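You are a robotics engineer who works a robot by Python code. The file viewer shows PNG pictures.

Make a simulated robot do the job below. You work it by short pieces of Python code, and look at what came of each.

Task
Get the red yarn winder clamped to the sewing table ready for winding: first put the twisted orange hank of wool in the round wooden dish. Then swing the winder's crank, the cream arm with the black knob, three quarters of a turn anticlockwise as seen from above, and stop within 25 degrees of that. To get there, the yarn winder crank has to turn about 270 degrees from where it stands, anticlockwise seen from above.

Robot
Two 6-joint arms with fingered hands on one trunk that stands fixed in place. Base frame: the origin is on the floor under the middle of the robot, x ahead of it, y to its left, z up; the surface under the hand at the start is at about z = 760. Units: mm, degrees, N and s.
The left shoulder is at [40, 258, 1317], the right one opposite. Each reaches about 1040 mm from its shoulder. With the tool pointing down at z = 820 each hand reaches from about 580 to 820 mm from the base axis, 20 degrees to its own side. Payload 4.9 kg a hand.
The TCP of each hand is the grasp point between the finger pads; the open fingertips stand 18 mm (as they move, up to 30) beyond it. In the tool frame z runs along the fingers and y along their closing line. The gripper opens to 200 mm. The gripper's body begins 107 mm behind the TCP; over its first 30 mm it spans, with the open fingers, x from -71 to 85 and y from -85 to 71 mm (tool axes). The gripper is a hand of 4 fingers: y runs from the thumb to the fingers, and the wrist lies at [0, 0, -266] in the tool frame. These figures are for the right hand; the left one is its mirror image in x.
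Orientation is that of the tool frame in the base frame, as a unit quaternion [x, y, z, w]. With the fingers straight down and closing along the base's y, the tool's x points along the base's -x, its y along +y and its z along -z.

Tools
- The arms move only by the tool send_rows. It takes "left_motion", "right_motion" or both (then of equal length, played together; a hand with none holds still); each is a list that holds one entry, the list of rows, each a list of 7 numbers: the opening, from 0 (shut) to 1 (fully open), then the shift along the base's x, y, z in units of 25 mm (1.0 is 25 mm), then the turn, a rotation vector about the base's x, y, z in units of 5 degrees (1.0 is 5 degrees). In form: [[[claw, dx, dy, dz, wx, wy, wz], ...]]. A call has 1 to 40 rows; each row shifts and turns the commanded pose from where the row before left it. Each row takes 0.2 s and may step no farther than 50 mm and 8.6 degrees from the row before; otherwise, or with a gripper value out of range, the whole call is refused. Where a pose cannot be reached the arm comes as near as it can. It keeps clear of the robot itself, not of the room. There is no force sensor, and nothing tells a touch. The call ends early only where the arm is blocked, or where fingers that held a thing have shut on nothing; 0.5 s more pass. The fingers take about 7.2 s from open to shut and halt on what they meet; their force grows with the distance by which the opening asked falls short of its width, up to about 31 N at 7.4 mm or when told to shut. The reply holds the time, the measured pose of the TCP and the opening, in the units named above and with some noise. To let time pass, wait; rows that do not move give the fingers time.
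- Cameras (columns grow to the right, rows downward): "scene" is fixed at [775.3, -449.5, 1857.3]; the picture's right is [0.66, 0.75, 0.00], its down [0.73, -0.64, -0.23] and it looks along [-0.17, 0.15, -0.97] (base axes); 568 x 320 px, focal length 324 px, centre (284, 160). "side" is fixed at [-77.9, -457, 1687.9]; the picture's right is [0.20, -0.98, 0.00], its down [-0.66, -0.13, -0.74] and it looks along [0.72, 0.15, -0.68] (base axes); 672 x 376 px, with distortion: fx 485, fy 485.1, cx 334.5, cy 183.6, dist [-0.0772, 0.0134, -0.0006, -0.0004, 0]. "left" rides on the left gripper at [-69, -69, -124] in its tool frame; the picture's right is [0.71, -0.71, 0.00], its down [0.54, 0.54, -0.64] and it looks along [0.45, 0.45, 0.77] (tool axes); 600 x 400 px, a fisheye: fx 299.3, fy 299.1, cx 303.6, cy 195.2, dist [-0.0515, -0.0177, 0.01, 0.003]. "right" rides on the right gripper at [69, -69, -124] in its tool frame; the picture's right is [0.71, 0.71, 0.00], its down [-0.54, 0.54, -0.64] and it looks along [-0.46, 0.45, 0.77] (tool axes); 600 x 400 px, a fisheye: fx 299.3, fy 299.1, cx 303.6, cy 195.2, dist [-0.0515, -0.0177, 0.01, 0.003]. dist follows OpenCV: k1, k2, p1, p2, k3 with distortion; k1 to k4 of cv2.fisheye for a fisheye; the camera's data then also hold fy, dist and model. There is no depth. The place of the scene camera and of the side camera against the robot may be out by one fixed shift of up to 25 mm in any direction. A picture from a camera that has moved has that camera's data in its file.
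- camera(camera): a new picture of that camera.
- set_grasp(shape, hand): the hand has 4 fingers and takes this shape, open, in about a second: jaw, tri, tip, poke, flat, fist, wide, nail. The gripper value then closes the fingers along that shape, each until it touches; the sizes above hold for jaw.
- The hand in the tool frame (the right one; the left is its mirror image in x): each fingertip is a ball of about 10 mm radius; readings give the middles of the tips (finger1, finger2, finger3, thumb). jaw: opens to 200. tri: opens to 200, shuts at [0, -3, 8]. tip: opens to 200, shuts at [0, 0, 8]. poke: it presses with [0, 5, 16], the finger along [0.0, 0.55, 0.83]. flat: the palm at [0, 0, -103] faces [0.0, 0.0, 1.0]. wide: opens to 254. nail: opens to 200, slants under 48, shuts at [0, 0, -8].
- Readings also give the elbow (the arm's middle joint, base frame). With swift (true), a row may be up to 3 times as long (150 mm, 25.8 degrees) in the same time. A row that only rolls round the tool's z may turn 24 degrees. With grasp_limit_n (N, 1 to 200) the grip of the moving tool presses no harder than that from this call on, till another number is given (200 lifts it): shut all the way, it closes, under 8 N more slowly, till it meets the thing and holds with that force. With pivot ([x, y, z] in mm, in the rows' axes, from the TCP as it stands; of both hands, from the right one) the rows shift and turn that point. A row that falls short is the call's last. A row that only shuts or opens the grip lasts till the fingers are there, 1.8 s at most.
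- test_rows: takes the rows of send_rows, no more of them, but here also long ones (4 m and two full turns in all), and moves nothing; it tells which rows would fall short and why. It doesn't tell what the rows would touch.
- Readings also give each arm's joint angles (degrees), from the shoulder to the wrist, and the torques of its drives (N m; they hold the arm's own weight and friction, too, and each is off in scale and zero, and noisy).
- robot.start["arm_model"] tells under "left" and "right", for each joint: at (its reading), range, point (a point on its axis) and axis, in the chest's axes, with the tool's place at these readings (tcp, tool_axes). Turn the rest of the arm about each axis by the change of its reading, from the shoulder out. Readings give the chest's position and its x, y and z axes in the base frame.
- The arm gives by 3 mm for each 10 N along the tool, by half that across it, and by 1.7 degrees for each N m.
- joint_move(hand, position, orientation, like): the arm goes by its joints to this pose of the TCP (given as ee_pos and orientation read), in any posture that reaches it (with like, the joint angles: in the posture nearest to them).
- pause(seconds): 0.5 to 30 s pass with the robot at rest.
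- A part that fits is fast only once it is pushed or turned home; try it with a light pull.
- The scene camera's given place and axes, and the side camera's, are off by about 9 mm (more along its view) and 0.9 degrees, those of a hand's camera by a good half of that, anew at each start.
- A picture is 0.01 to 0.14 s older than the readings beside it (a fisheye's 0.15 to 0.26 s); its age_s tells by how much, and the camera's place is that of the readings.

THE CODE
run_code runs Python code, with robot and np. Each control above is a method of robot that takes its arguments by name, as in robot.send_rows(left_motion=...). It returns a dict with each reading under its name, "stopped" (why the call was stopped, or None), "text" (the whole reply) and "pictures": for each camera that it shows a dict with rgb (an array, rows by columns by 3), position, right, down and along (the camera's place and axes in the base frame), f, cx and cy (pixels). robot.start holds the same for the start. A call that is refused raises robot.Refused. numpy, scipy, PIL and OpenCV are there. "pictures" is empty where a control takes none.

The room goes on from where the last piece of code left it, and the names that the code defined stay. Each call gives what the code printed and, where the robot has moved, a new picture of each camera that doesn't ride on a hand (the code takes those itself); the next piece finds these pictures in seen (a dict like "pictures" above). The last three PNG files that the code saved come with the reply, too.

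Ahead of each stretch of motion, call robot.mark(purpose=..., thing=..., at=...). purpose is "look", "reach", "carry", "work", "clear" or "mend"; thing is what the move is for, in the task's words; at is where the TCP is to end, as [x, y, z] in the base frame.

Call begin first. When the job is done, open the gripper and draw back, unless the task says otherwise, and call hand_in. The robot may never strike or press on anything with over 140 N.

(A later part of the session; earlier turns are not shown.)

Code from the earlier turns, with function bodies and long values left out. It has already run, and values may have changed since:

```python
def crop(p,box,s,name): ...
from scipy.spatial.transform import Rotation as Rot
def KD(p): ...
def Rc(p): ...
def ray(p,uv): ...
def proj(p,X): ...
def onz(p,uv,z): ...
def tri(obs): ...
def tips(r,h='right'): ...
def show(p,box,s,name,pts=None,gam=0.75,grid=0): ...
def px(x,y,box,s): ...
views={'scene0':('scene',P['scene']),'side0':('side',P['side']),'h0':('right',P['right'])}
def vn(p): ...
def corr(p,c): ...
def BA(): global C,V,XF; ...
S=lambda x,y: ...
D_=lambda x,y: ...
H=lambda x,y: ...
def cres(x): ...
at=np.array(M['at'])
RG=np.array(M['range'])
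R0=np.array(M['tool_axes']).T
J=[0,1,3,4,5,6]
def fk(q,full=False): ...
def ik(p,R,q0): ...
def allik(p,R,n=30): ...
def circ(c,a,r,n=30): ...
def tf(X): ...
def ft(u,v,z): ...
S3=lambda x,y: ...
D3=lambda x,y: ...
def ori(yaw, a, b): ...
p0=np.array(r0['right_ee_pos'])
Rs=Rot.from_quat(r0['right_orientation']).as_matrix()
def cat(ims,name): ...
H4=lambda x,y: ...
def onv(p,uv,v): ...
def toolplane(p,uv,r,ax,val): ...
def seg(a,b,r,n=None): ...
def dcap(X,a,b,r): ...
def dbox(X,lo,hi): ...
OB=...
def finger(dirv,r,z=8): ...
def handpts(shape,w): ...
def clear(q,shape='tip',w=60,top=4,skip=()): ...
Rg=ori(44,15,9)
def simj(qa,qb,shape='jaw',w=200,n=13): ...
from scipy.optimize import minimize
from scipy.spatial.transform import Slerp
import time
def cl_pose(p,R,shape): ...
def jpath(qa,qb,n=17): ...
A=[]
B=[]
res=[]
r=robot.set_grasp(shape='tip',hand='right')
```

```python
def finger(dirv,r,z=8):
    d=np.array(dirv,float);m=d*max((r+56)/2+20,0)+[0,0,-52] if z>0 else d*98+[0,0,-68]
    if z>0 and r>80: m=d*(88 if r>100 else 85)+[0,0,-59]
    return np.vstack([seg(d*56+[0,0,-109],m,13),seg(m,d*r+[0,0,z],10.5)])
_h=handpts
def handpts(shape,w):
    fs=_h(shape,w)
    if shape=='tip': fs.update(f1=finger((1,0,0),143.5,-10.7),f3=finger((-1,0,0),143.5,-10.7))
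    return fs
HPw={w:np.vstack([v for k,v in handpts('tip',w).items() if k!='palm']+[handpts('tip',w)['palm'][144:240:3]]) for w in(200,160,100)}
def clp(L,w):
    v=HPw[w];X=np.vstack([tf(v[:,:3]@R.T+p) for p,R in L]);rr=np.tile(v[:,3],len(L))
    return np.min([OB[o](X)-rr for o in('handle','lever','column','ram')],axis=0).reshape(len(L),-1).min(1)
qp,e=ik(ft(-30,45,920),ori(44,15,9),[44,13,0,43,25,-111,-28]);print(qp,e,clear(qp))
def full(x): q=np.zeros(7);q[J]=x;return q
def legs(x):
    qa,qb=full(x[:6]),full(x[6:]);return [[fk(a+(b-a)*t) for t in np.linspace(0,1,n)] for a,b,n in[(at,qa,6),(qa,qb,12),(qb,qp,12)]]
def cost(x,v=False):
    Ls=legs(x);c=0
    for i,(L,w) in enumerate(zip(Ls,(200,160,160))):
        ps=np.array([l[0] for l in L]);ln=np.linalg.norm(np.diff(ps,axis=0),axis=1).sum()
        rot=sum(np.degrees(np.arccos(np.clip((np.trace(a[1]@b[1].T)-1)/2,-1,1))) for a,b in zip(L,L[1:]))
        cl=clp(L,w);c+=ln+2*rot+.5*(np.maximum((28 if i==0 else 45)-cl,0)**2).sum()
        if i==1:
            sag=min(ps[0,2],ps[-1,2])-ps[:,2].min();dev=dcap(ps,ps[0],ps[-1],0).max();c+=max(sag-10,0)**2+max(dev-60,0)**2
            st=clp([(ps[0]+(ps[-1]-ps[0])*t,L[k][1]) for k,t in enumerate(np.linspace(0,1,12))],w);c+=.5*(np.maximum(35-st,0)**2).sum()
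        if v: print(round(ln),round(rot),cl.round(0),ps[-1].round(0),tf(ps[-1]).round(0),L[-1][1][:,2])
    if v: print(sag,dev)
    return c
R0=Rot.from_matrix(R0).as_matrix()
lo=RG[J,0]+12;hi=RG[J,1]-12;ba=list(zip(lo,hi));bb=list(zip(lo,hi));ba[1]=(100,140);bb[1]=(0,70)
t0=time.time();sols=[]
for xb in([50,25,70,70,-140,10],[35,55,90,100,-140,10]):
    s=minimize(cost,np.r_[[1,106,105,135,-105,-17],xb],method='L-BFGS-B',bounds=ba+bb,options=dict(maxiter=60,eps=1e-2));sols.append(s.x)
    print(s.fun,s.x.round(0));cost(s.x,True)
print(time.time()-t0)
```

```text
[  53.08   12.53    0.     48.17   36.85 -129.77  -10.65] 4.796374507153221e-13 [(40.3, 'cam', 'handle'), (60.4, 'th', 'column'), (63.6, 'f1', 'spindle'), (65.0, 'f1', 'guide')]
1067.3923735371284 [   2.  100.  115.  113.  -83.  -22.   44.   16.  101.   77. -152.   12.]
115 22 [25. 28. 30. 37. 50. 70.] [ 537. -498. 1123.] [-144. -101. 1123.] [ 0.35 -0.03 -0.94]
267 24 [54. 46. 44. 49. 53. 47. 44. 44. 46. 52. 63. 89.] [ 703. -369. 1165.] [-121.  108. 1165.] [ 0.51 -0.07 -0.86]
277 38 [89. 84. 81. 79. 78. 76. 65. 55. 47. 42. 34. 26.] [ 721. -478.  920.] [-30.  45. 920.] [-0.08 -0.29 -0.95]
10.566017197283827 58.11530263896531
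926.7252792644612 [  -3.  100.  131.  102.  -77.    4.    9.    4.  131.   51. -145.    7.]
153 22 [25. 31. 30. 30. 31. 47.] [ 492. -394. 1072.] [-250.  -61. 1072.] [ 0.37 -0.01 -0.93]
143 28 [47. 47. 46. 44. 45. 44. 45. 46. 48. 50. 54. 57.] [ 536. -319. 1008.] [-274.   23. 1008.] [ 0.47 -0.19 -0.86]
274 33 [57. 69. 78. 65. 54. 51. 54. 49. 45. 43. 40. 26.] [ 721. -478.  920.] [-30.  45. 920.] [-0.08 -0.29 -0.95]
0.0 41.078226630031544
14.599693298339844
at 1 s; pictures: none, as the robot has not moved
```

```python
x=sols[1];qa,qb=full(x[:6]),full(x[6:])
simj(at,qa,'tip',200,11);print();simj(qa,qb,'tip',150,9);print();simj(qb,qp,'tip',120,13)
cmd=[np.array(r['right_ee_pos']),Rot.from_quat(r['right_orientation']).as_matrix()]
def mkrows(poses,g,start=None):
    p,R=start or cmd;rows=[];g=np.broadcast_to(g,len(poses))
    for (p2,R2),gi in zip(poses,g):
        rows.append([float(gi),*map(float,(p2-p)/25),*map(float,np.degrees(Rot.from_matrix(R2@R.T).as_rotvec())/5)]);p,R=p2,R2
    return [rows]
def ease(n):
    t=np.arange(1,n+1)/n;return .5*t+.5*(3*t*t-2*t**3)
leg1=[fk(at+(qa-at)*t) for t in ease(8)]
rows=mkrows(leg1,.72);print(np.round(rows,2));print(robot.test_rows(right_motion=rows)['text'])
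```

```text
0.0 [ 475. -540. 1036.] [-157. -175. 1036.] tilt 0 elb [ 101. -612. 1422.] [(25.4, 'f2', 'handle'), (33.5, 'f2', 'lever')]
0.1 [ 476. -528. 1036.] [-165. -165. 1036.] tilt 2 elb [  98. -614. 1418.] [(34.0, 'f2', 'handle'), (35.3, 'f3', 'lever')]
0.2 [ 478. -515. 1037.] [-173. -155. 1037.] tilt 3 elb [  95. -616. 1414.] [(31.3, 'f3', 'lever'), (40.7, 'f3', 'handle')]
0.3 [ 480. -501. 1039.] [-182. -144. 1039.] tilt 5 elb [  92. -617. 1410.] [(29.5, 'f3', 'lever'), (36.7, 'f3', 'handle')]
0.4 [ 482. -487. 1042.] [-190. -133. 1042.] tilt 7 elb [  89. -619. 1406.] [(30.3, 'f3', 'lever'), (34.2, 'f3', 'handle')]
0.5 [ 484. -473. 1045.] [-199. -122. 1045.] tilt 9 elb [  86. -620. 1402.] [(32.4, 'f3', 'handle'), (33.8, 'f3', 'lever')]
0.6 [ 486. -458. 1049.] [-208. -110. 1049.] tilt 12 elb [  84. -621. 1397.] [(30.4, 'f3', 'handle'), (39.3, 'f3', 'lever')]
0.7 [ 488. -443. 1054.] [-218.  -98. 1054.] tilt 14 elb [  82. -622. 1393.] [(29.4, 'f3', 'handle'), (44.3, 'f3', 'lever')]
0.8 [ 489. -427. 1059.] [-228.  -86. 1059.] tilt 16 elb [  80. -624. 1389.] [(31.1, 'f3', 'handle'), (51.8, 'f3', 'lever')]
0.9 [ 491. -411. 1065.] [-239.  -73. 1065.] tilt 19 elb [  78. -625. 1384.] [(37.1, 'f3', 'handle'), (58.4, 'th', 'handle')]
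1.0 [ 492. -394. 1072.] [-250.  -61. 1072.] tilt 21 elb [  76. -626. 1380.] [(47.2, 'f3', 'handle'), (58.4, 'th', 'handle')]

0.0 [ 492. -394. 1072.] [-250.  -61. 1072.] tilt 21 elb [  76. -626. 1380.] [(47.2, 'f3', 'handle'), (57.1, 'th', 'handle')]
0.12 [ 503. -397. 1059.] [-240.  -55. 1059.] tilt 24 elb [  72. -631. 1303.] [(46.4, 'f3', 'handle'), (49.0, 'th', 'handle')]
0.25 [ 516. -397. 1047.] [-232.  -46. 1047.] tilt 27 elb [  72. -620. 1227.] [(45.0, 'th', 'handle'), (45.4, 'f3', 'handle')]
0.38 [ 528. -393. 1035.] [-226.  -34. 1035.] tilt 30 elb [  76. -594. 1155.] [(44.5, 'f3', 'handle'), (46.0, 'th', 'handle')]
0.5 [ 538. -386. 1026.] [-224.  -22. 1026.] tilt 32 elb [  84. -553. 1090.] [(44.3, 'f3', 'handle'), (52.4, 'th', 'handle')]
0.62 [ 545. -375. 1018.] [-227.   -9. 1018.] tilt 34 elb [  94. -499. 1035.] [(45.5, 'f3', 'handle'), (63.5, 'th', 'handle')]
0.75 [ 547. -360. 1013.] [-236.    3. 1013.] tilt 34 elb [ 106. -435.  993.] [(48.3, 'f3', 'handle'), (79.0, 'th', 'handle')]
0.88 [ 544. -341. 1009.] [-251.   13. 1009.] tilt 33 elb [ 119. -363.  966.] [(52.4, 'f3', 'handle'), (89.8, 'f3', 'lever')]
1.0 [ 536. -319. 1008.] [-274.   23. 1008.] tilt 30 elb [ 130. -287.  954.] [(57.2, 'f3', 'handle'), (95.6, 'f3', 'lever')]

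0.0 [ 536. -319. 1008.] [-274.   23. 1008.] tilt 30 elb [ 130. -287.  954.] [(57.2, 'f3', 'handle'), (95.6, 'f3', 'lever')]
0.08 [ 563. -328.  994.] [-248.   36.  994.] tilt 28 elb [ 153. -291.  961.] [(68.1, 'f3', 'handle'), (101.2, 'palm', 'handle')]
0.17 [ 589. -339.  981.] [-222.   47.  981.] tilt 26 elb [ 176. -296.  969.] [(77.1, 'f3', 'handle'), (81.4, 'palm', 'handle')]
0.25 [ 613. -351.  969.] [-197.   56.  969.] tilt 25 elb [ 197. -300.  979.] [(66.7, 'palm', 'handle'), (69.8, 'th', 'handle')]
0.33 [ 634. -364.  959.] [-173.   62.  959.] tilt 23 elb [ 219. -304.  991.] [(57.9, 'palm', 'handle'), (59.2, 'th', 'handle')]
0.42 [ 654. -377.  950.] [-149.   67.  950.] tilt 21 elb [ 239. -309. 1003.] [(53.7, 'th', 'handle'), (54.8, 'palm', 'handle')]
0.5 [ 671. -391.  942.] [-127.   69.  942.] tilt 20 elb [ 258. -313. 1017.] [(53.7, 'th', 'handle'), (55.7, 'palm', 'handle')]
0.58 [ 686. -406.  936.] [-106.   70.  936.] tilt 19 elb [ 277. -317. 1032.] [(58.3, 'th', 'handle'), (58.6, 'palm', 'handle')]
0.67 [ 698. -421.  931.] [-87.  68. 931.] tilt 18 elb [ 294. -322. 1049.] [(51.8, 'f1', 'spindle'), (55.7, 'cam', 'handle')]
0.75 [ 708. -436.  927.] [-69.  65. 927.] tilt 17 elb [ 310. -326. 1066.] [(47.1, 'f1', 'spindle'), (48.2, 'cam', 'handle')]
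0.83 [ 715. -451.  923.] [-54.  60. 923.] tilt 17 elb [ 325. -330. 1085.] [(43.6, 'cam', 'handle'), (48.3, 'f1', 'spindle')]
0.92 [ 720. -465.  921.] [-41.  53. 921.] tilt 17 elb [ 339. -335. 1104.] [(41.2, 'cam', 'handle'), (45.5, 'th', 'arm')]
1.0 [ 721. -478.  920.] [-30.  45. 920.] tilt 17 elb [ 351. -339. 1124.] [(38.0, 'th', 'arm'), (40.3, 'cam', 'handle')]
[[[ 0.72  0.06  0.41  0.02 -0.12 -0.25 -0.05]
  [ 0.72  0.08  0.62  0.04 -0.12 -0.4  -0.04]
  [ 0.72  0.11  0.77  0.11 -0.1  -0.54 -0.04]
  [ 0.72  0.13  0.88  0.18 -0.05 -0.64 -0.03]
  [ 0.72  0.12  0.93  0.26  0.01 -0.7  -0.02]
  [ 0.72  0.1   0.89  0.3   0.07 -0.69 -0.  ]
  [ 0.72  0.06  0.78  0.3   0.11 -0.61  0.01]
  [ 0.72  0.03  0.56  0.24  0.1  -0.44  0.01]]]
every row is in reach
right fingertips at the last pose, as now bent (base frame): [[368.0, -330.0, 1035.0], [540.0, -297.0, 1082.0], [608.0, -458.0, 1131.0], [449.0, -493.0, 1048.0]]
at 1 s; pictures: scene, side
```

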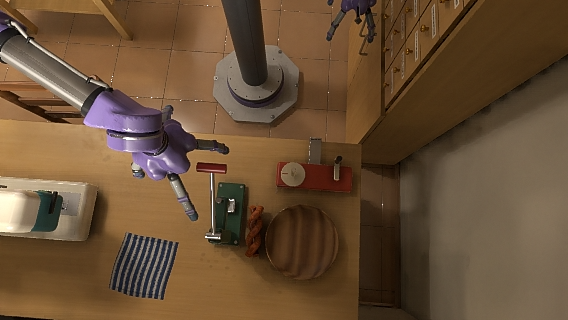

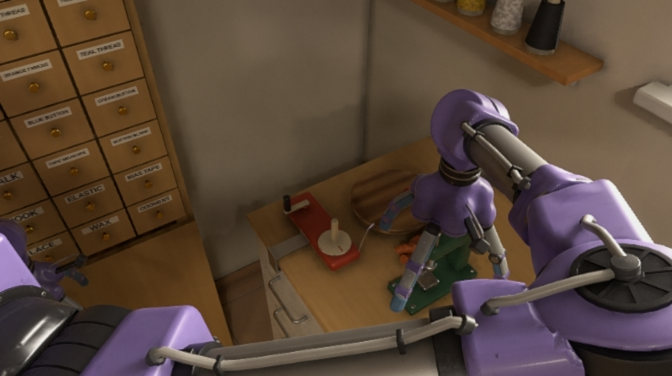

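```python
def rep(r):
    print('t',r['time_s'],'stopped',r['stopped'],'pos',r['right_ee_pos'],tf(r['right_ee_pos']),'w',r['right_grip_width'],'q',r['right_joint angles'],'tq',r['right_joint torques'],'tips',r['right_fingertips'])
    print('err',np.array(r['right_ee_pos'])-cmd[0],np.degrees((Rot.from_quat(r['right_orientation'])*Rot.from_matrix(cmd[1]).inv()).as_rotvec()))
def go(poses,g,**k):
    global r
    r=robot.send_rows(right_motion=mkrows(poses,g),**k);cmd[:]=poses[-1];rep(r)
    if r['stopped']: print(r['text'])
    return r
RR={}
def snap(n,cs=('right','scene','side')):
    for c in cs:
        rr=robot.camera(camera=c);k={'right':'h'}.get(c,c)+str(n);views[k]=(c,rr['pictures'][c]);V[k]=corr(views[k][1],C[c])
    RR[n]=r
go(leg1,.72);snap(1)
show(V['h1'],(0,0,600,400),2,'a.png',np.array(list(XF.values())))
```

```text
t 3.0 stopped None pos [491.7, -394.8, 1072.7] [-249.81  -61.59 1072.7 ] w 144.7 q [-4.0, 102.1, 0.0, 131.1, 101.7, -75.4, 3.9] tq [10.56, 24.46, -0.39, -4.35, -0.34, 0.0, -0.04] tips [[143.6, 0.5, -9.9], [-0.8, 82.3, 7.7], [-143.2, -0.7, -11.0], [-0.1, -82.4, 7.4]]
err [ 0.09 -0.72  0.22] [-0.24  0.05 -0.33]
at 3 s; pictures: scene, side, a.png
```

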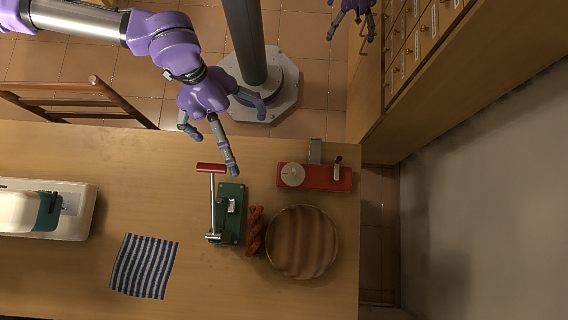

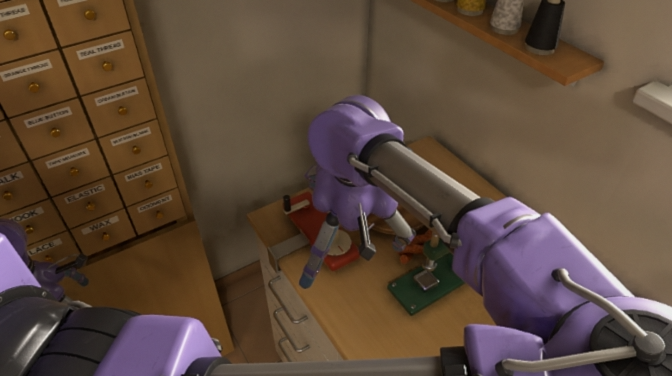

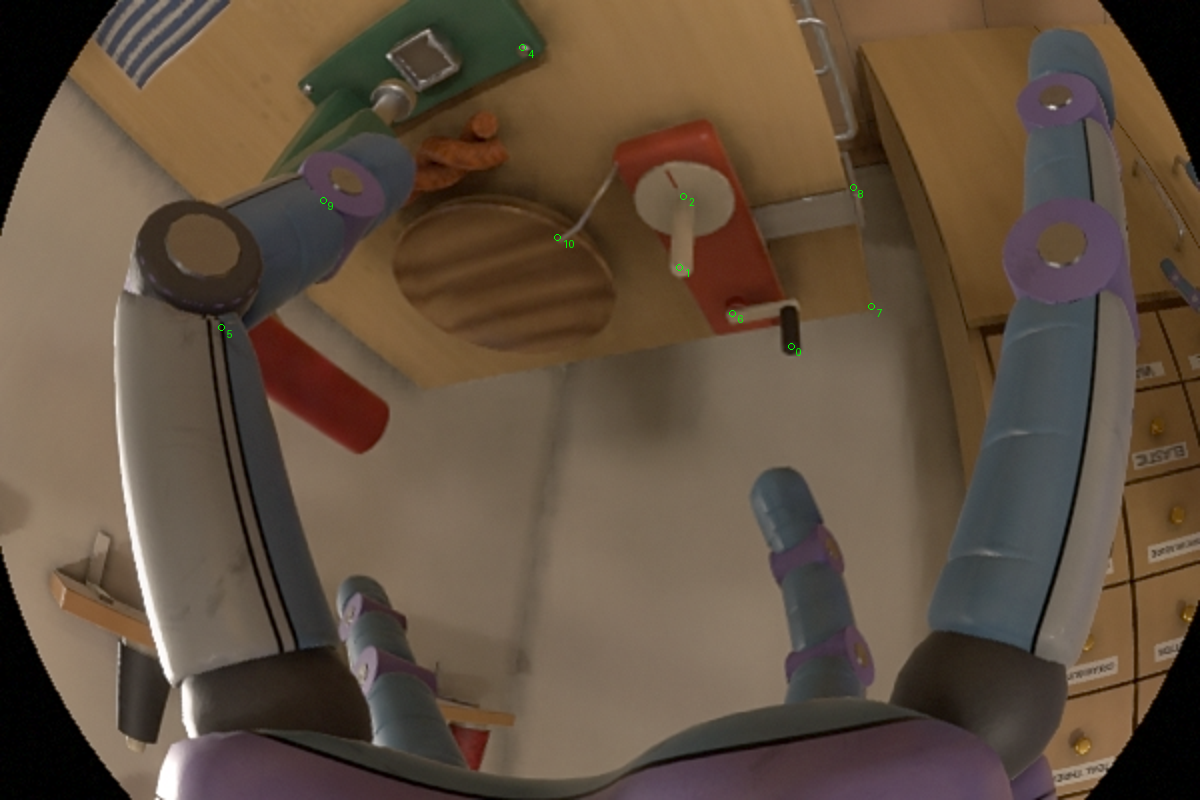

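```python
qa=np.array(r['right_joint angles']);simj(qa,qb,'tip',145,7)
pb,Rb=fk(qb)
r=robot.joint_move(hand='right',position=pb.round(1).tolist(),orientation=Rot.from_matrix(Rb).as_quat().tolist(),like=qb.round(1).tolist());cmd[:]=[pb,Rb];rep(r)
snap(2)
show(V['h2'],(0,0,600,400),2,'a.png',np.array(list(XF.values())))
```

```text
0.0 [ 492. -395. 1073.] [-250.  -61. 1073.] tilt 21 elb [  78. -623. 1392.] [(47.4, 'f3', 'handle'), (57.1, 'th', 'handle')]
0.17 [ 507. -399. 1055.] [-236.  -54. 1055.] tilt 25 elb [  72. -630. 1288.] [(45.6, 'f3', 'handle'), (47.0, 'th', 'handle')]
0.33 [ 523. -396. 1039.] [-227.  -40. 1039.] tilt 29 elb [  74. -608. 1186.] [(43.7, 'f3', 'handle'), (44.6, 'th', 'handle')]
0.5 [ 538. -388. 1026.] [-223.  -24. 1026.] tilt 32 elb [  82. -557. 1095.] [(42.8, 'f3', 'handle'), (51.8, 'th', 'handle')]
0.67 [ 546. -372. 1016.] [-228.   -7. 1016.] tilt 34 elb [  97. -483. 1022.] [(44.8, 'f3', 'handle'), (67.6, 'th', 'handle')]
0.83 [ 546. -349. 1010.] [-245.    9. 1010.] tilt 33 elb [ 114. -390.  974.] [(50.1, 'f3', 'handle'), (87.0, 'f3', 'lever')]
1.0 [ 536. -319. 1008.] [-274.   23. 1008.] tilt 30 elb [ 130. -287.  954.] [(57.2, 'f3', 'handle'), (95.6, 'f3', 'lever')]
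Traceback (most recent call last):
  File "code17", line 4, in <module>
    r=robot.joint_move(hand='right',position=pb.round(1).tolist(),orientation=Rot.from_matrix(Rb).as_quat().tolist(),like=qb.round(1).tolist());cmd[:]=[pb,Rb];rep(r)
Refused: it found no way there; nothing moved
at 3 s; pictures: scene, side
```

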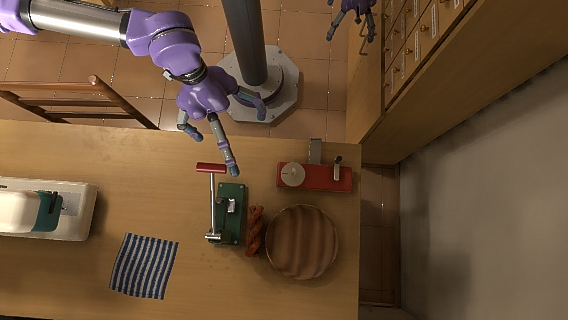

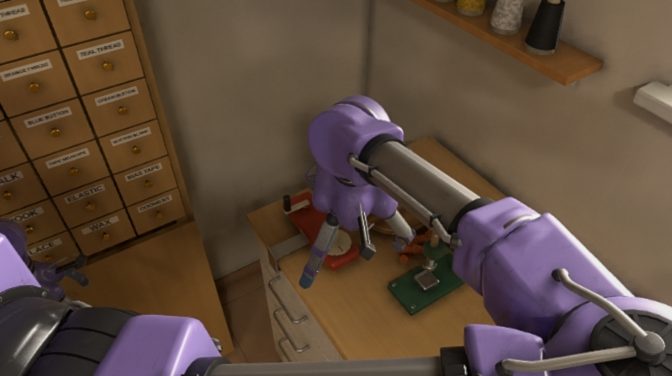

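```python
def test(poses,g=.72):
    try: return robot.test_rows(right_motion=mkrows(poses,g))['text'].split('\nright fingertips')[0]
    except Exception as e: return 'EXC '+str(e)
leg2=[fk(qa+(qb-qa)*t) for t in ease(10)];leg3=[fk(qb+(qp-qb)*t) for t in ease(12)]
print('leg2',test(leg2));print('leg2+3',test(leg2+leg3))
print('direct qb',test([fk(qb)]));print('direct qp',test([fk(qp)]));print('grasp',test([(ft(-38,0,790),Rg)]))
```

```text
leg2 every row is in reach
leg2+3 every row is in reach
direct qb right hand would fall short: row 1 (row 1: joint 2 at its end (1 is at the shoulder); short by 50.0 mm and 8.0 degrees; another posture of the arm reaches the last pose)
direct qp right hand would fall short: row 1 (row 1: joint 2 at its end (1 is at the shoulder); short by 200.0 mm and 24.0 degrees; another posture of the arm reaches the last pose)
grasp right hand would fall short: row 1 (row 1: joint 2 at its end (1 is at the shoulder); short by 230.0 mm and 22.0 degrees; another posture of the arm reaches the last pose)
at 3 s; pictures: scene, side
```

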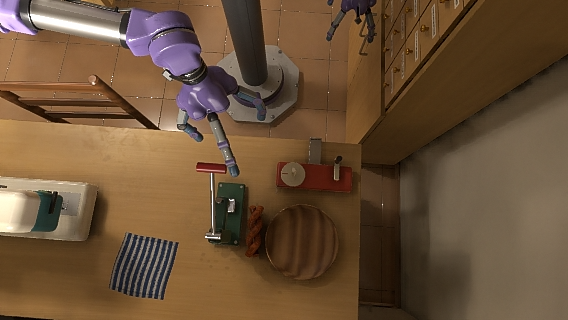

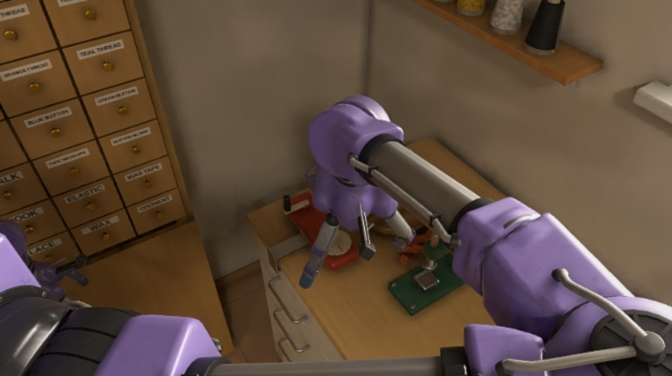

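```python
for n in(14,13,12,10):
    leg2=[fk(qa+(qb-qa)*t) for t in ease(n)];t=test(leg2);print(n,t)
    if t.startswith('every'):
        go(leg2,.40);break
snap(2)
show(V['h2'],(0,0,600,400),2,'a.png',np.array(list(XF.values())))
```

```text
14 right hand would fall short: row 10, 11, 12, 13, 14 (row 10: joint 2 at its end (1 is at the shoulder); short by 7.0 mm and 2.0 degrees; another posture of the arm reaches the last pose)
13 every row is in reach
t 6.5 stopped stopped in row 13 (right hand): the arm was blocked; the commanded pose is now the measured one pos [541.1, -351.0, 1011.1] [-246.78    4.36 1011.1 ] w 80.8 q [-30.8, 147.8, 0.0, 132.2, 49.0, -32.9, 67.5] tq [13.95, 10.48, -0.62, -8.04, -0.37, -0.52, 0.03] tips [[146.2, 0.0, -13.6], [-0.8, 49.3, 7.6], [-145.9, 0.7, -13.6], [-0.1, -50.2, 7.5]]
err [  5.28 -32.26   2.87] [ 2.77 -3.94  6.56]
time_s: 6.5
left_ee_pos: [346.9, 258.2, 739.4]
left_orientation: [0.0, 1.0, 0.0, 0.0]
left_grip_width: 200.0
left_shape: jaw
left_fingertips: [[-109.8, 0.0, 7.5], [0.2, 109.6, 8.0], [109.8, -0.5, 8.1], [-0.4, -110.1, 7.6]]
left_joint angles: [-18.7, 0.0, 0.0, 121.0, 45.8, -128.1, 135.8]
left_joint torques: [5.4, -0.53, 0.22, 12.01, 0.02, -0.02, 0.0]
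left_elbow: [-49.9, 257.4, 954.5]
right_ee_pos: [541.1, -351.0, 1011.1]
right_orientation: [0.31, 0.906, 0.048, 0.284]
right_grip_width: 80.8
right_shape: tip
right_fingertips: [[146.2, 0.0, -13.6], [-0.8, 49.3, 7.6], [-145.9, 0.7, -13.6], [-0.1, -50.2, 7.5]]
right_joint angles: [-30.8, 147.8, 0.0, 132.2, 49.0, -32.9, 67.5]
right_joint torques: [13.95, 10.48, -0.62, -8.04, -0.37, -0.52, 0.03]
right_elbow: [229.8, -459.5, 1572.3]
right joints allow a turn about the tool's z of: [100.0, -230.0]
chest position: [1.0, -1.2, 1316.6]
chest axes: [[1.0, 0.0, 0.0], [0.0, 1.0, 0.0], [0.0, 0.0, 1.0]]
stopped in row 13 (right hand): the arm was blocked; the commanded pose is now the measured one
at 6 s; pictures: scene, side, a.png
```

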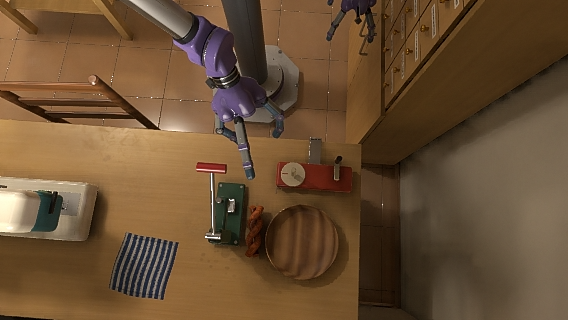

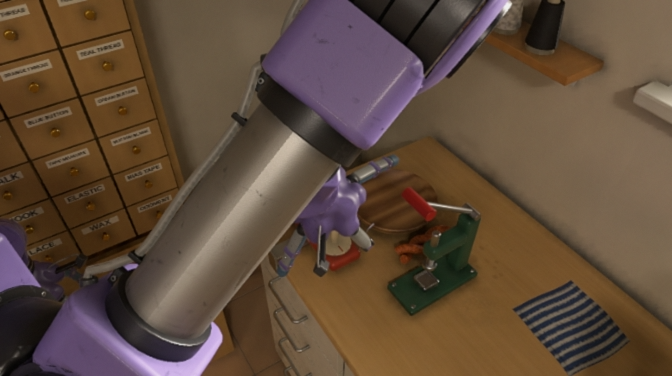

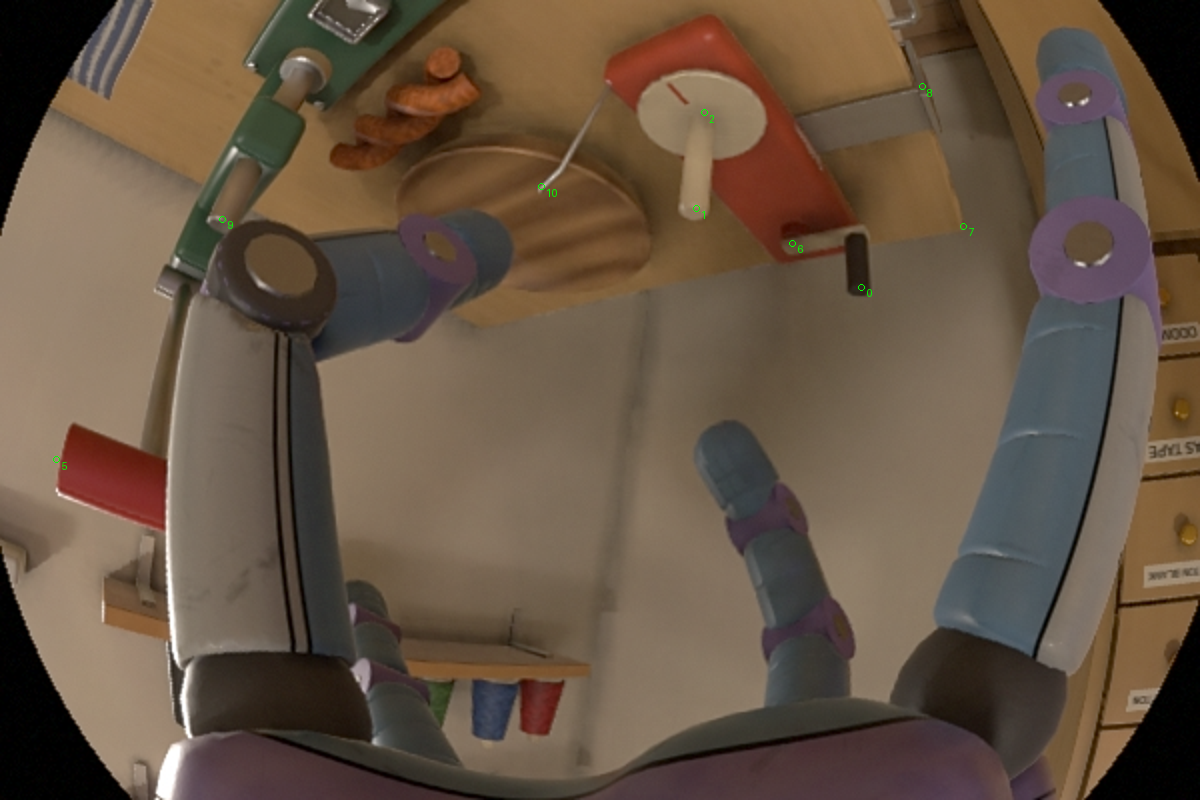

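```python
cmd[:]=[np.array(r['right_ee_pos']),Rot.from_quat(r['right_orientation']).as_matrix()]
qc=np.array(r['right_joint angles']);print(fk(qc)[0])
simj(qc,qb,'tip',80,13)
HPw[80]=np.vstack([v for k,v in handpts('tip',80).items() if k!='palm']+[handpts('tip',80)['palm'][144:240:3]])
H2=lambda x,y:(V['h2'],(x/2-.5,y/2-.5))
for q in [(280,266),(438,246)]: print(toolplane(*H2(*q),r,0,11))
print(allik(*fk(qp)));print(allik(*fk(qb)))
```

```text
[ 541.1  -351.44 1010.61]
0.0 [ 541. -351. 1011.] [-246.    4. 1011.] tilt 33 elb [ 230. -457. 1571.] [(42.4, 'f3', 'handle'), (78.8, 'f3', 'lever')]
0.08 [ 560. -383. 1034.] [-211.   -5. 1034.] tilt 40 elb [ 193. -518. 1539.] [(48.7, 'f3', 'handle'), (54.7, 'th', 'handle')]
0.17 [ 570. -415. 1051.] [-181.  -19. 1051.] tilt 45 elb [ 155. -568. 1493.] [(23.3, 'th', 'handle'), (32.9, 'th', 'lever')]
0.25 [ 573. -444. 1061.] [-158.  -37. 1061.] tilt 48 elb [ 120. -604. 1435.] [(2.9, 'th', 'handle'), (11.1, 'th', 'lever')]
0.33 [ 571. -467. 1064.] [-143.  -55. 1064.] tilt 51 elb [  91. -626. 1369.] [(-6.1, 'th', 'handle'), (4.3, 'th', 'lever')]
0.42 [ 566. -482. 1060.] [-135.  -69. 1060.] tilt 51 elb [  69. -631. 1296.] [(-1.0, 'th', 'handle'), (13.8, 'th', 'lever')]
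0.5 [ 559. -488. 1050.] [-136.  -79. 1050.] tilt 51 elb [  55. -620. 1222.] [(7.5, 'f2', 'handle'), (11.4, 'th', 'handle')]
0.58 [ 551. -484. 1037.] [-144.  -81. 1037.] tilt 49 elb [  51. -594. 1151.] [(9.1, 'f2', 'handle'), (24.8, 'th', 'handle')]
0.67 [ 545. -469. 1023.] [-160.  -75. 1023.] tilt 46 elb [  56. -553. 1086.] [(25.8, 'f2', 'handle'), (37.4, 'f3', 'handle')]
0.75 [ 541. -443. 1011.] [-181.  -60. 1011.] tilt 42 elb [  68. -499. 1031.] [(23.9, 'f3', 'handle'), (31.9, 'f3', 'lever')]
0.83 [ 538. -408. 1003.] [-208.  -38. 1003.] tilt 38 elb [  86. -435.  990.] [(8.8, 'f3', 'handle'), (26.1, 'f3', 'lever')]
0.92 [ 537. -366. 1002.] [-239.   -9. 1002.] tilt 34 elb [ 108. -363.  963.] [(14.2, 'f3', 'handle'), (50.7, 'f3', 'lever')]
1.0 [ 536. -319. 1008.] [-274.   23. 1008.] tilt 30 elb [ 130. -287.  954.] [(57.2, 'f3', 'handle'), (95.6, 'f3', 'lever')]
[ 11.   -81.46 -53.85]
[ 11.   -60.91 -21.06]
[array([ 53.09,  12.52,   0.  ,  48.16, 123.13, 129.76,  75.64]), array([  53.08,   12.53,    0.  ,   48.17,   36.85, -129.77,  -10.65])]
[array([  8.93,   4.43,   0.  , 131.1 , 114.74, 145.36,  71.3 ]), array([   8.93,    4.44,    0.  ,  131.1 ,   50.88, -145.37,    7.44])]
at 6 s; pictures: none, as the robot has not moved
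```

```python
def clp(L,w):
    v=HPw[w];X=np.vstack([tf(v[:,:3]@R.T+p) for p,R in L]);rr=np.tile(v[:,3],len(L))
    return np.min([OB[o](X)-rr for o in('handle','lever','column','ram','spindle','guide','table')],axis=0).reshape(len(L),-1).min(1)
def cost2(x,v=False):
    q1=full(x);c=0
    for i,(a,b,n) in enumerate([(qc,q1,14),(q1,qp,12)]):
        L=[fk(a+(b-a)*t) for t in np.linspace(0,1,n)]
        if i==1:
            sl=Slerp([0,1],Rot.from_matrix([L[0][1],L[-1][1]]));p1,p2=L[0][0],L[-1][0];pm=ft(-200,95,970)
            L=[((1-t)**2*p1+2*t*(1-t)*pm+t*t*p2,sl(t).as_matrix()) for t in np.linspace(0,1,n)]
        ps=np.array([l[0] for l in L]);ln=np.linalg.norm(np.diff(ps,axis=0),axis=1).sum()
        rot=sum(np.degrees(np.arccos(np.clip((np.trace(a[1]@b[1].T)-1)/2,-1,1))) for a,b in zip(L,L[1:]))
        cl=clp(L,80);c+=ln+2*rot+.5*(np.maximum((60 if i==0 else 40)-cl[1:],0)**2).sum()
        if i==0:
            sag=min(ps[0,2],ps[-1,2])-ps[:,2].min();dev=dcap(ps,ps[0],ps[-1],0).max();c+=max(sag-15,0)**2+max(dev-130,0)**2
        if v: print(round(ln),round(rot),cl.round(0),ps[-1].round(0),tf(ps[-1]).round(0),L[-1][1][:,2])
    if v: print(sag,dev)
    return c
sols2=[]
for j6 in((-130,-20),(20,130)):
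  for x0 in([-5,20,130,60,-120,0],[-5,60,130,80,-100,20],[0,10,125,40,-125,40]):
    bb=list(zip(lo,hi));bb[1]=(8,65);bb[4]=j6;bb[2]=(20,136);x0=np.array(x0,float)
    if j6[0]>0:x0[4]*=-1;x0[3]+=70;x0[5]+=70
    s=minimize(cost2,x0,method='L-BFGS-B',bounds=bb,options=dict(maxiter=60,eps=1e-2));sols2.append(s.x)
    print(len(sols2)-1,s.fun,s.x.round(0));cost2(s.x,True)
```

```text
0 648.1715713721592 [-23.  24. 134.   1. -53. -49.]
36 69 [42. 50. 56. 61. 66. 66. 63. 61. 60. 59. 60. 62. 67. 71.] [ 561. -346.  998.] [-236.   22.  998.] [ 0.93 -0.15 -0.32]
237 80 [71. 71. 68. 65. 62. 58. 54. 51. 51. 44. 34. 40.] [ 721. -478.  920.] [-30.  45. 920.] [-0.08 -0.29 -0.95]
0.0 8.161639662701214
1 662.0856075537091 [-30.  60. 131.  -3. -39.  -9.]
46 59 [42. 49. 56. 60. 62. 65. 64. 63. 63. 62. 60. 59. 59. 60.] [ 565. -363.  992.] [-221.   13.  992.] [ 0.94  0.06 -0.33]
228 83 [60. 60. 60. 59. 56. 50. 45. 43. 43. 38. 31. 40.] [ 721. -478.  920.] [-30.  45. 920.] [-0.08 -0.29 -0.95]
0.0 13.620181761465027
2 3779.9699384796986 [-32.   8. 117. 152. -20. 160.]
246 327 [ 42.  -1.  54.  81.  92.  81.  87. 112.  87.  77.  82.  54.  44.  56.] [ 519. -222.  955.] [-355.   78.  955.] [0.96 0.25 0.14]
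332 107 [56. 60. 65. 72. 77. 79. 61. 43. 36. 40. 29. 40.] [ 721. -478.  920.] [-30.  45. 920.] [-0.08 -0.29 -0.95]
30.483427895644354 73.94402980478986
3 1957.9316467504304 [-54.   8. 122.  30.  52.  82.]
358 202 [ 42.  30.  68. 109. 122.  95.  77.  68.  65.  68.  73.  79.  84.  88.] [ 355. -383.  962.] [-354. -151.  962.] [ 0.89 -0.37  0.25]
413 154 [ 88. 109. 108.  70.  64.  82.  51.  32.  37.  42.  51.  40.] [ 721. -478.  920.] [-30.  45. 920.] [-0.08 -0.29 -0.95]
15.911296219246537 128.24510679705662
4 876.5227571684092 [ -18.   35.  118. -152.   24.  109.]
252 83 [42. 70. 80. 79. 76. 73. 69. 65. 62. 60. 59. 64. 74. 65.] [ 612. -307.  959.] [-229.   86.  959.] [ 0.93  0.27 -0.26]
209 87 [65. 68. 72. 64. 56. 49. 40. 37. 37. 36. 29. 40.] [ 721. -478.  920.] [-30.  45. 920.] [-0.08 -0.29 -0.95]
0.0 109.15101402103026
5 1963.034041976321 [-54.  21. 121.  34.  54.  89.]
346 200 [ 42.  29.  65. 105. 123.  95.  76.  66.  63.  66.  72.  80.  88.  95.] [ 372. -389.  962.] [-337. -143.  962.] [ 0.94 -0.22  0.26]
395 157 [ 95. 109. 115.  83.  79.  80.  48.  32.  37.  44.  50.  40.] [ 721. -478.  920.] [-30.  45. 920.] [-0.08 -0.29 -0.95]
15.922897241829105 128.1798007824155
at 6 s; pictures: none, as the robot has not moved
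```

```python
for j6 in(-70,-90,-110):
    bb=list(zip(lo,hi));bb[1]=(0,65);bb[4]=(-135,j6);bb[2]=(20,134)
    s=minimize(cost2,[-15,15,132,20,j6,-30],method='L-BFGS-B',bounds=bb,options=dict(maxiter=80,eps=1e-2));sols2.append(s.x)
    print(len(sols2)-1,s.fun,s.x.round(0));cost2(s.x,True)
print('chair',onz(V['scene2'],(95,80),900),onz(V['scene2'],(95,80),1000),'leg',onz(V['scene2'],(130,38),0))
simj(qc,full(sols2[6]),'tip',80,13)
```

```text
6 761.4558033788987 [-19.   0. 134.   3. -70. -72.]
106 68 [42. 49. 53. 55. 58. 57. 57. 59. 63. 69. 78. 76. 72. 71.] [ 537. -324.  948.] [-269.   21.  948.] [ 0.81 -0.25 -0.54]
257 69 [71. 80. 85. 73. 63. 55. 54. 56. 55. 45. 36. 40.] [ 721. -478.  920.] [-30.  45. 920.] [-0.08 -0.29 -0.95]
0.0 32.10109805278199
7 1427.1442760093105 [ -1.   0. 134.  37. -90. -39.]
237 34 [ 42.  44.  46.  48.  46.  45.  48.  50.  58.  72.  87. 108. 134. 164.] [ 601. -210. 1052.] [-306.  146. 1052.] [ 0.83  0.18 -0.52]
324 69 [164. 144. 127. 113.  96.  78.  63.  53.  47.  39.  31.  40.] [ 721. -478.  920.] [-30.  45. 920.] [-0.08 -0.29 -0.95]
0.0 49.19643910918018
8 2095.8370265631784 [ -19.    0.  134.   39. -110. -122.]
339 110 [42. 47. 46. 43. 41. 44. 55. 70. 79. 71. 66. 63. 60. 59.] [ 439. -243.  854.] [-396.    6.  854.] [ 0.42  0.06 -0.9 ]
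392 114 [59. 80. 97. 82. 78. 66. 41. 33. 30. 25. 28. 40.] [ 721. -478.  920.] [-30.  45. 920.] [-0.08 -0.29 -0.95]
0.0 97.33944614258786
chair [  36.42 -597.07  900.  ] [ 114.81 -582.86 1000.  ] leg [-761.51 -395.52    0.  ]
0.0 [ 541. -351. 1011.] [-246.    4. 1011.] tilt 33 elb [ 230. -457. 1571.] [(42.4, 'f3', 'handle'), (78.8, 'f3', 'lever')]
0.08 [ 546. -356. 1009.] [-240.    4. 1009.] tilt 36 elb [ 201. -520. 1531.] [(49.1, 'f3', 'handle'), (78.9, 'th', 'handle')]
0.17 [ 550. -360. 1007.] [-234.    5. 1007.] tilt 40 elb [ 167. -571. 1480.] [(53.6, 'f3', 'handle'), (68.6, 'th', 'handle')]
0.25 [ 554. -364. 1005.] [-228.    5. 1005.] tilt 45 elb [ 131. -607. 1419.] [(55.9, 'f3', 'handle'), (61.6, 'th', 'handle')]
0.33 [ 557. -367. 1002.] [-224.    5. 1002.] tilt 49 elb [  94. -627. 1351.] [(57.6, 'th', 'handle'), (58.4, 'f3', 'handle')]
0.42 [ 560. -369.  998.] [-221.    5.  998.] tilt 53 elb [  59. -630. 1280.] [(56.3, 'th', 'handle'), (62.1, 'f3', 'handle')]
0.5 [ 560. -369.  993.] [-220.    5.  993.] tilt 57 elb [  26. -617. 1209.] [(57.4, 'th', 'handle'), (66.1, 'th', 'lever')]
0.58 [ 560. -369.  987.] [-221.    6.  987.] tilt 60 elb [  -2. -586. 1141.] [(60.9, 'th', 'handle'), (69.6, 'th', 'lever')]
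0.67 [ 558. -366.  981.] [-224.    6.  981.] tilt 62 elb [ -25. -541. 1080.] [(67.0, 'th', 'handle'), (75.8, 'th', 'lever')]
0.75 [ 555. -361.  973.] [-230.    7.  973.] tilt 62 elb [ -42. -482. 1028.] [(75.7, 'th', 'handle'), (82.9, 'f1', 'table')]
0.83 [ 550. -353.  965.] [-239.   10.  965.] tilt 62 elb [ -52. -414.  988.] [(76.3, 'f1', 'table'), (87.1, 'th', 'handle')]
0.92 [ 544. -341.  956.] [-252.   14.  956.] tilt 60 elb [ -55. -338.  963.] [(72.1, 'f1', 'table'), (100.6, 'th', 'handle')]
1.0 [ 537. -324.  948.] [-269.   21.  948.] tilt 57 elb [ -52. -258.  953.] [(70.8, 'f1', 'table'), (112.5, 'f2', 'spindle')]
at 6 s; pictures: none, as the robot has not moved
```

```python
def jm(q):
    global r
    p,R=fk(q)
    try: r=robot.joint_move(hand='right',position=p.round(1).tolist(),orientation=Rot.from_matrix(R).as_quat().tolist(),like=q.round(1).tolist())
    except robot.Refused as e: print('refused',q.round(0),e);return False
    cmd[:]=[p,R];rep(r);return True
q1=full(sols2[6])
robot.mark(purpose='mend',thing='twisted orange hank of wool',at=fk(q1)[0].round().tolist())
if jm(q1):
    snap(3);show(V['h3'],(0,0,600,400),2,'a.png',np.array(list(XF.values())))
```

```text
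t 15.1 stopped None pos [537.5, -324.5, 948.2] [-268.29   20.25  948.2 ] w 80.8 q [-19.4, 0.5, 0.0, 134.0, 2.9, -69.6, -72.1] tq [6.11, 1.6, -0.2, 17.94, -0.42, 1.1, 0.02] tips [[146.2, 0.0, -13.6], [-0.8, 49.3, 7.6], [-145.9, 0.7, -13.6], [-0.1, -50.2, 7.5]]
err [ 0.31 -0.7   0.69] [ 0.06 -0.18  0.23]
at 15 s; pictures: scene, side, a.png
```

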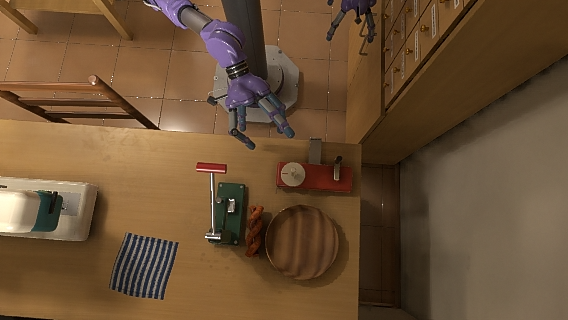

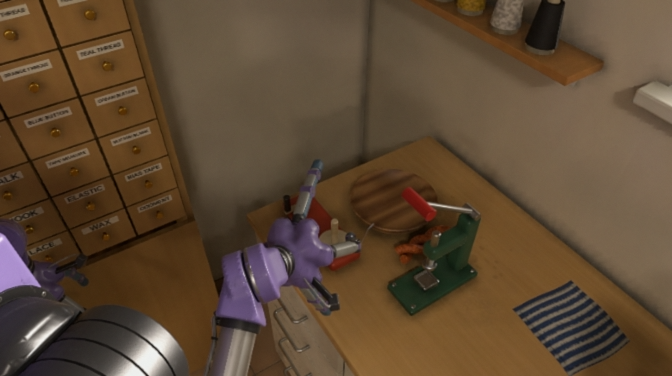

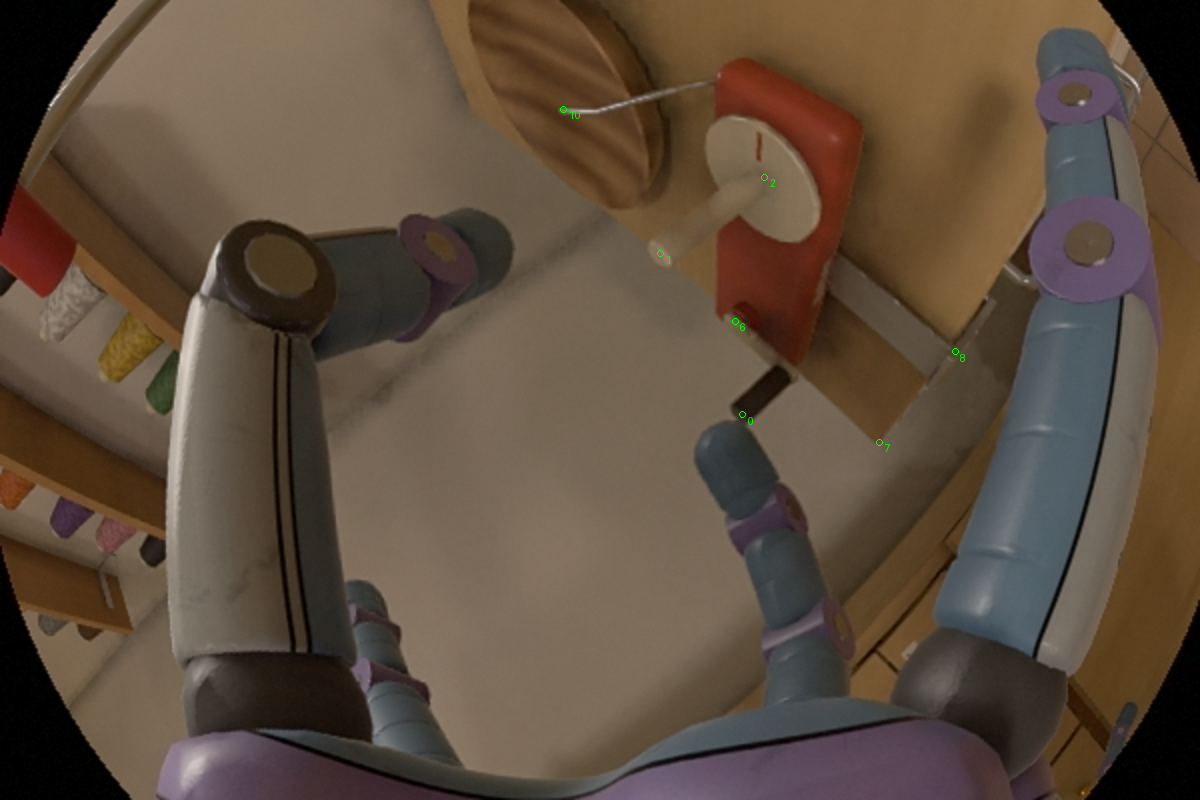

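```python
show(V['h2'],(140,0,340,150),7,'a.png')
a=show(V['h1'],(185,40,315,185),6,'b.png');b=show(V['side3'],(340,160,470,280),6,'b.png');cat([a,b],'b.png')
a=show(V['h3'],(220,0,470,230),4,'c.png');b=show(V['h2'],(370,90,450,160),8,'c.png');cat([a,b],'c.png')
```

```text
at 15 s; pictures: a.png, b.png, c.png
```

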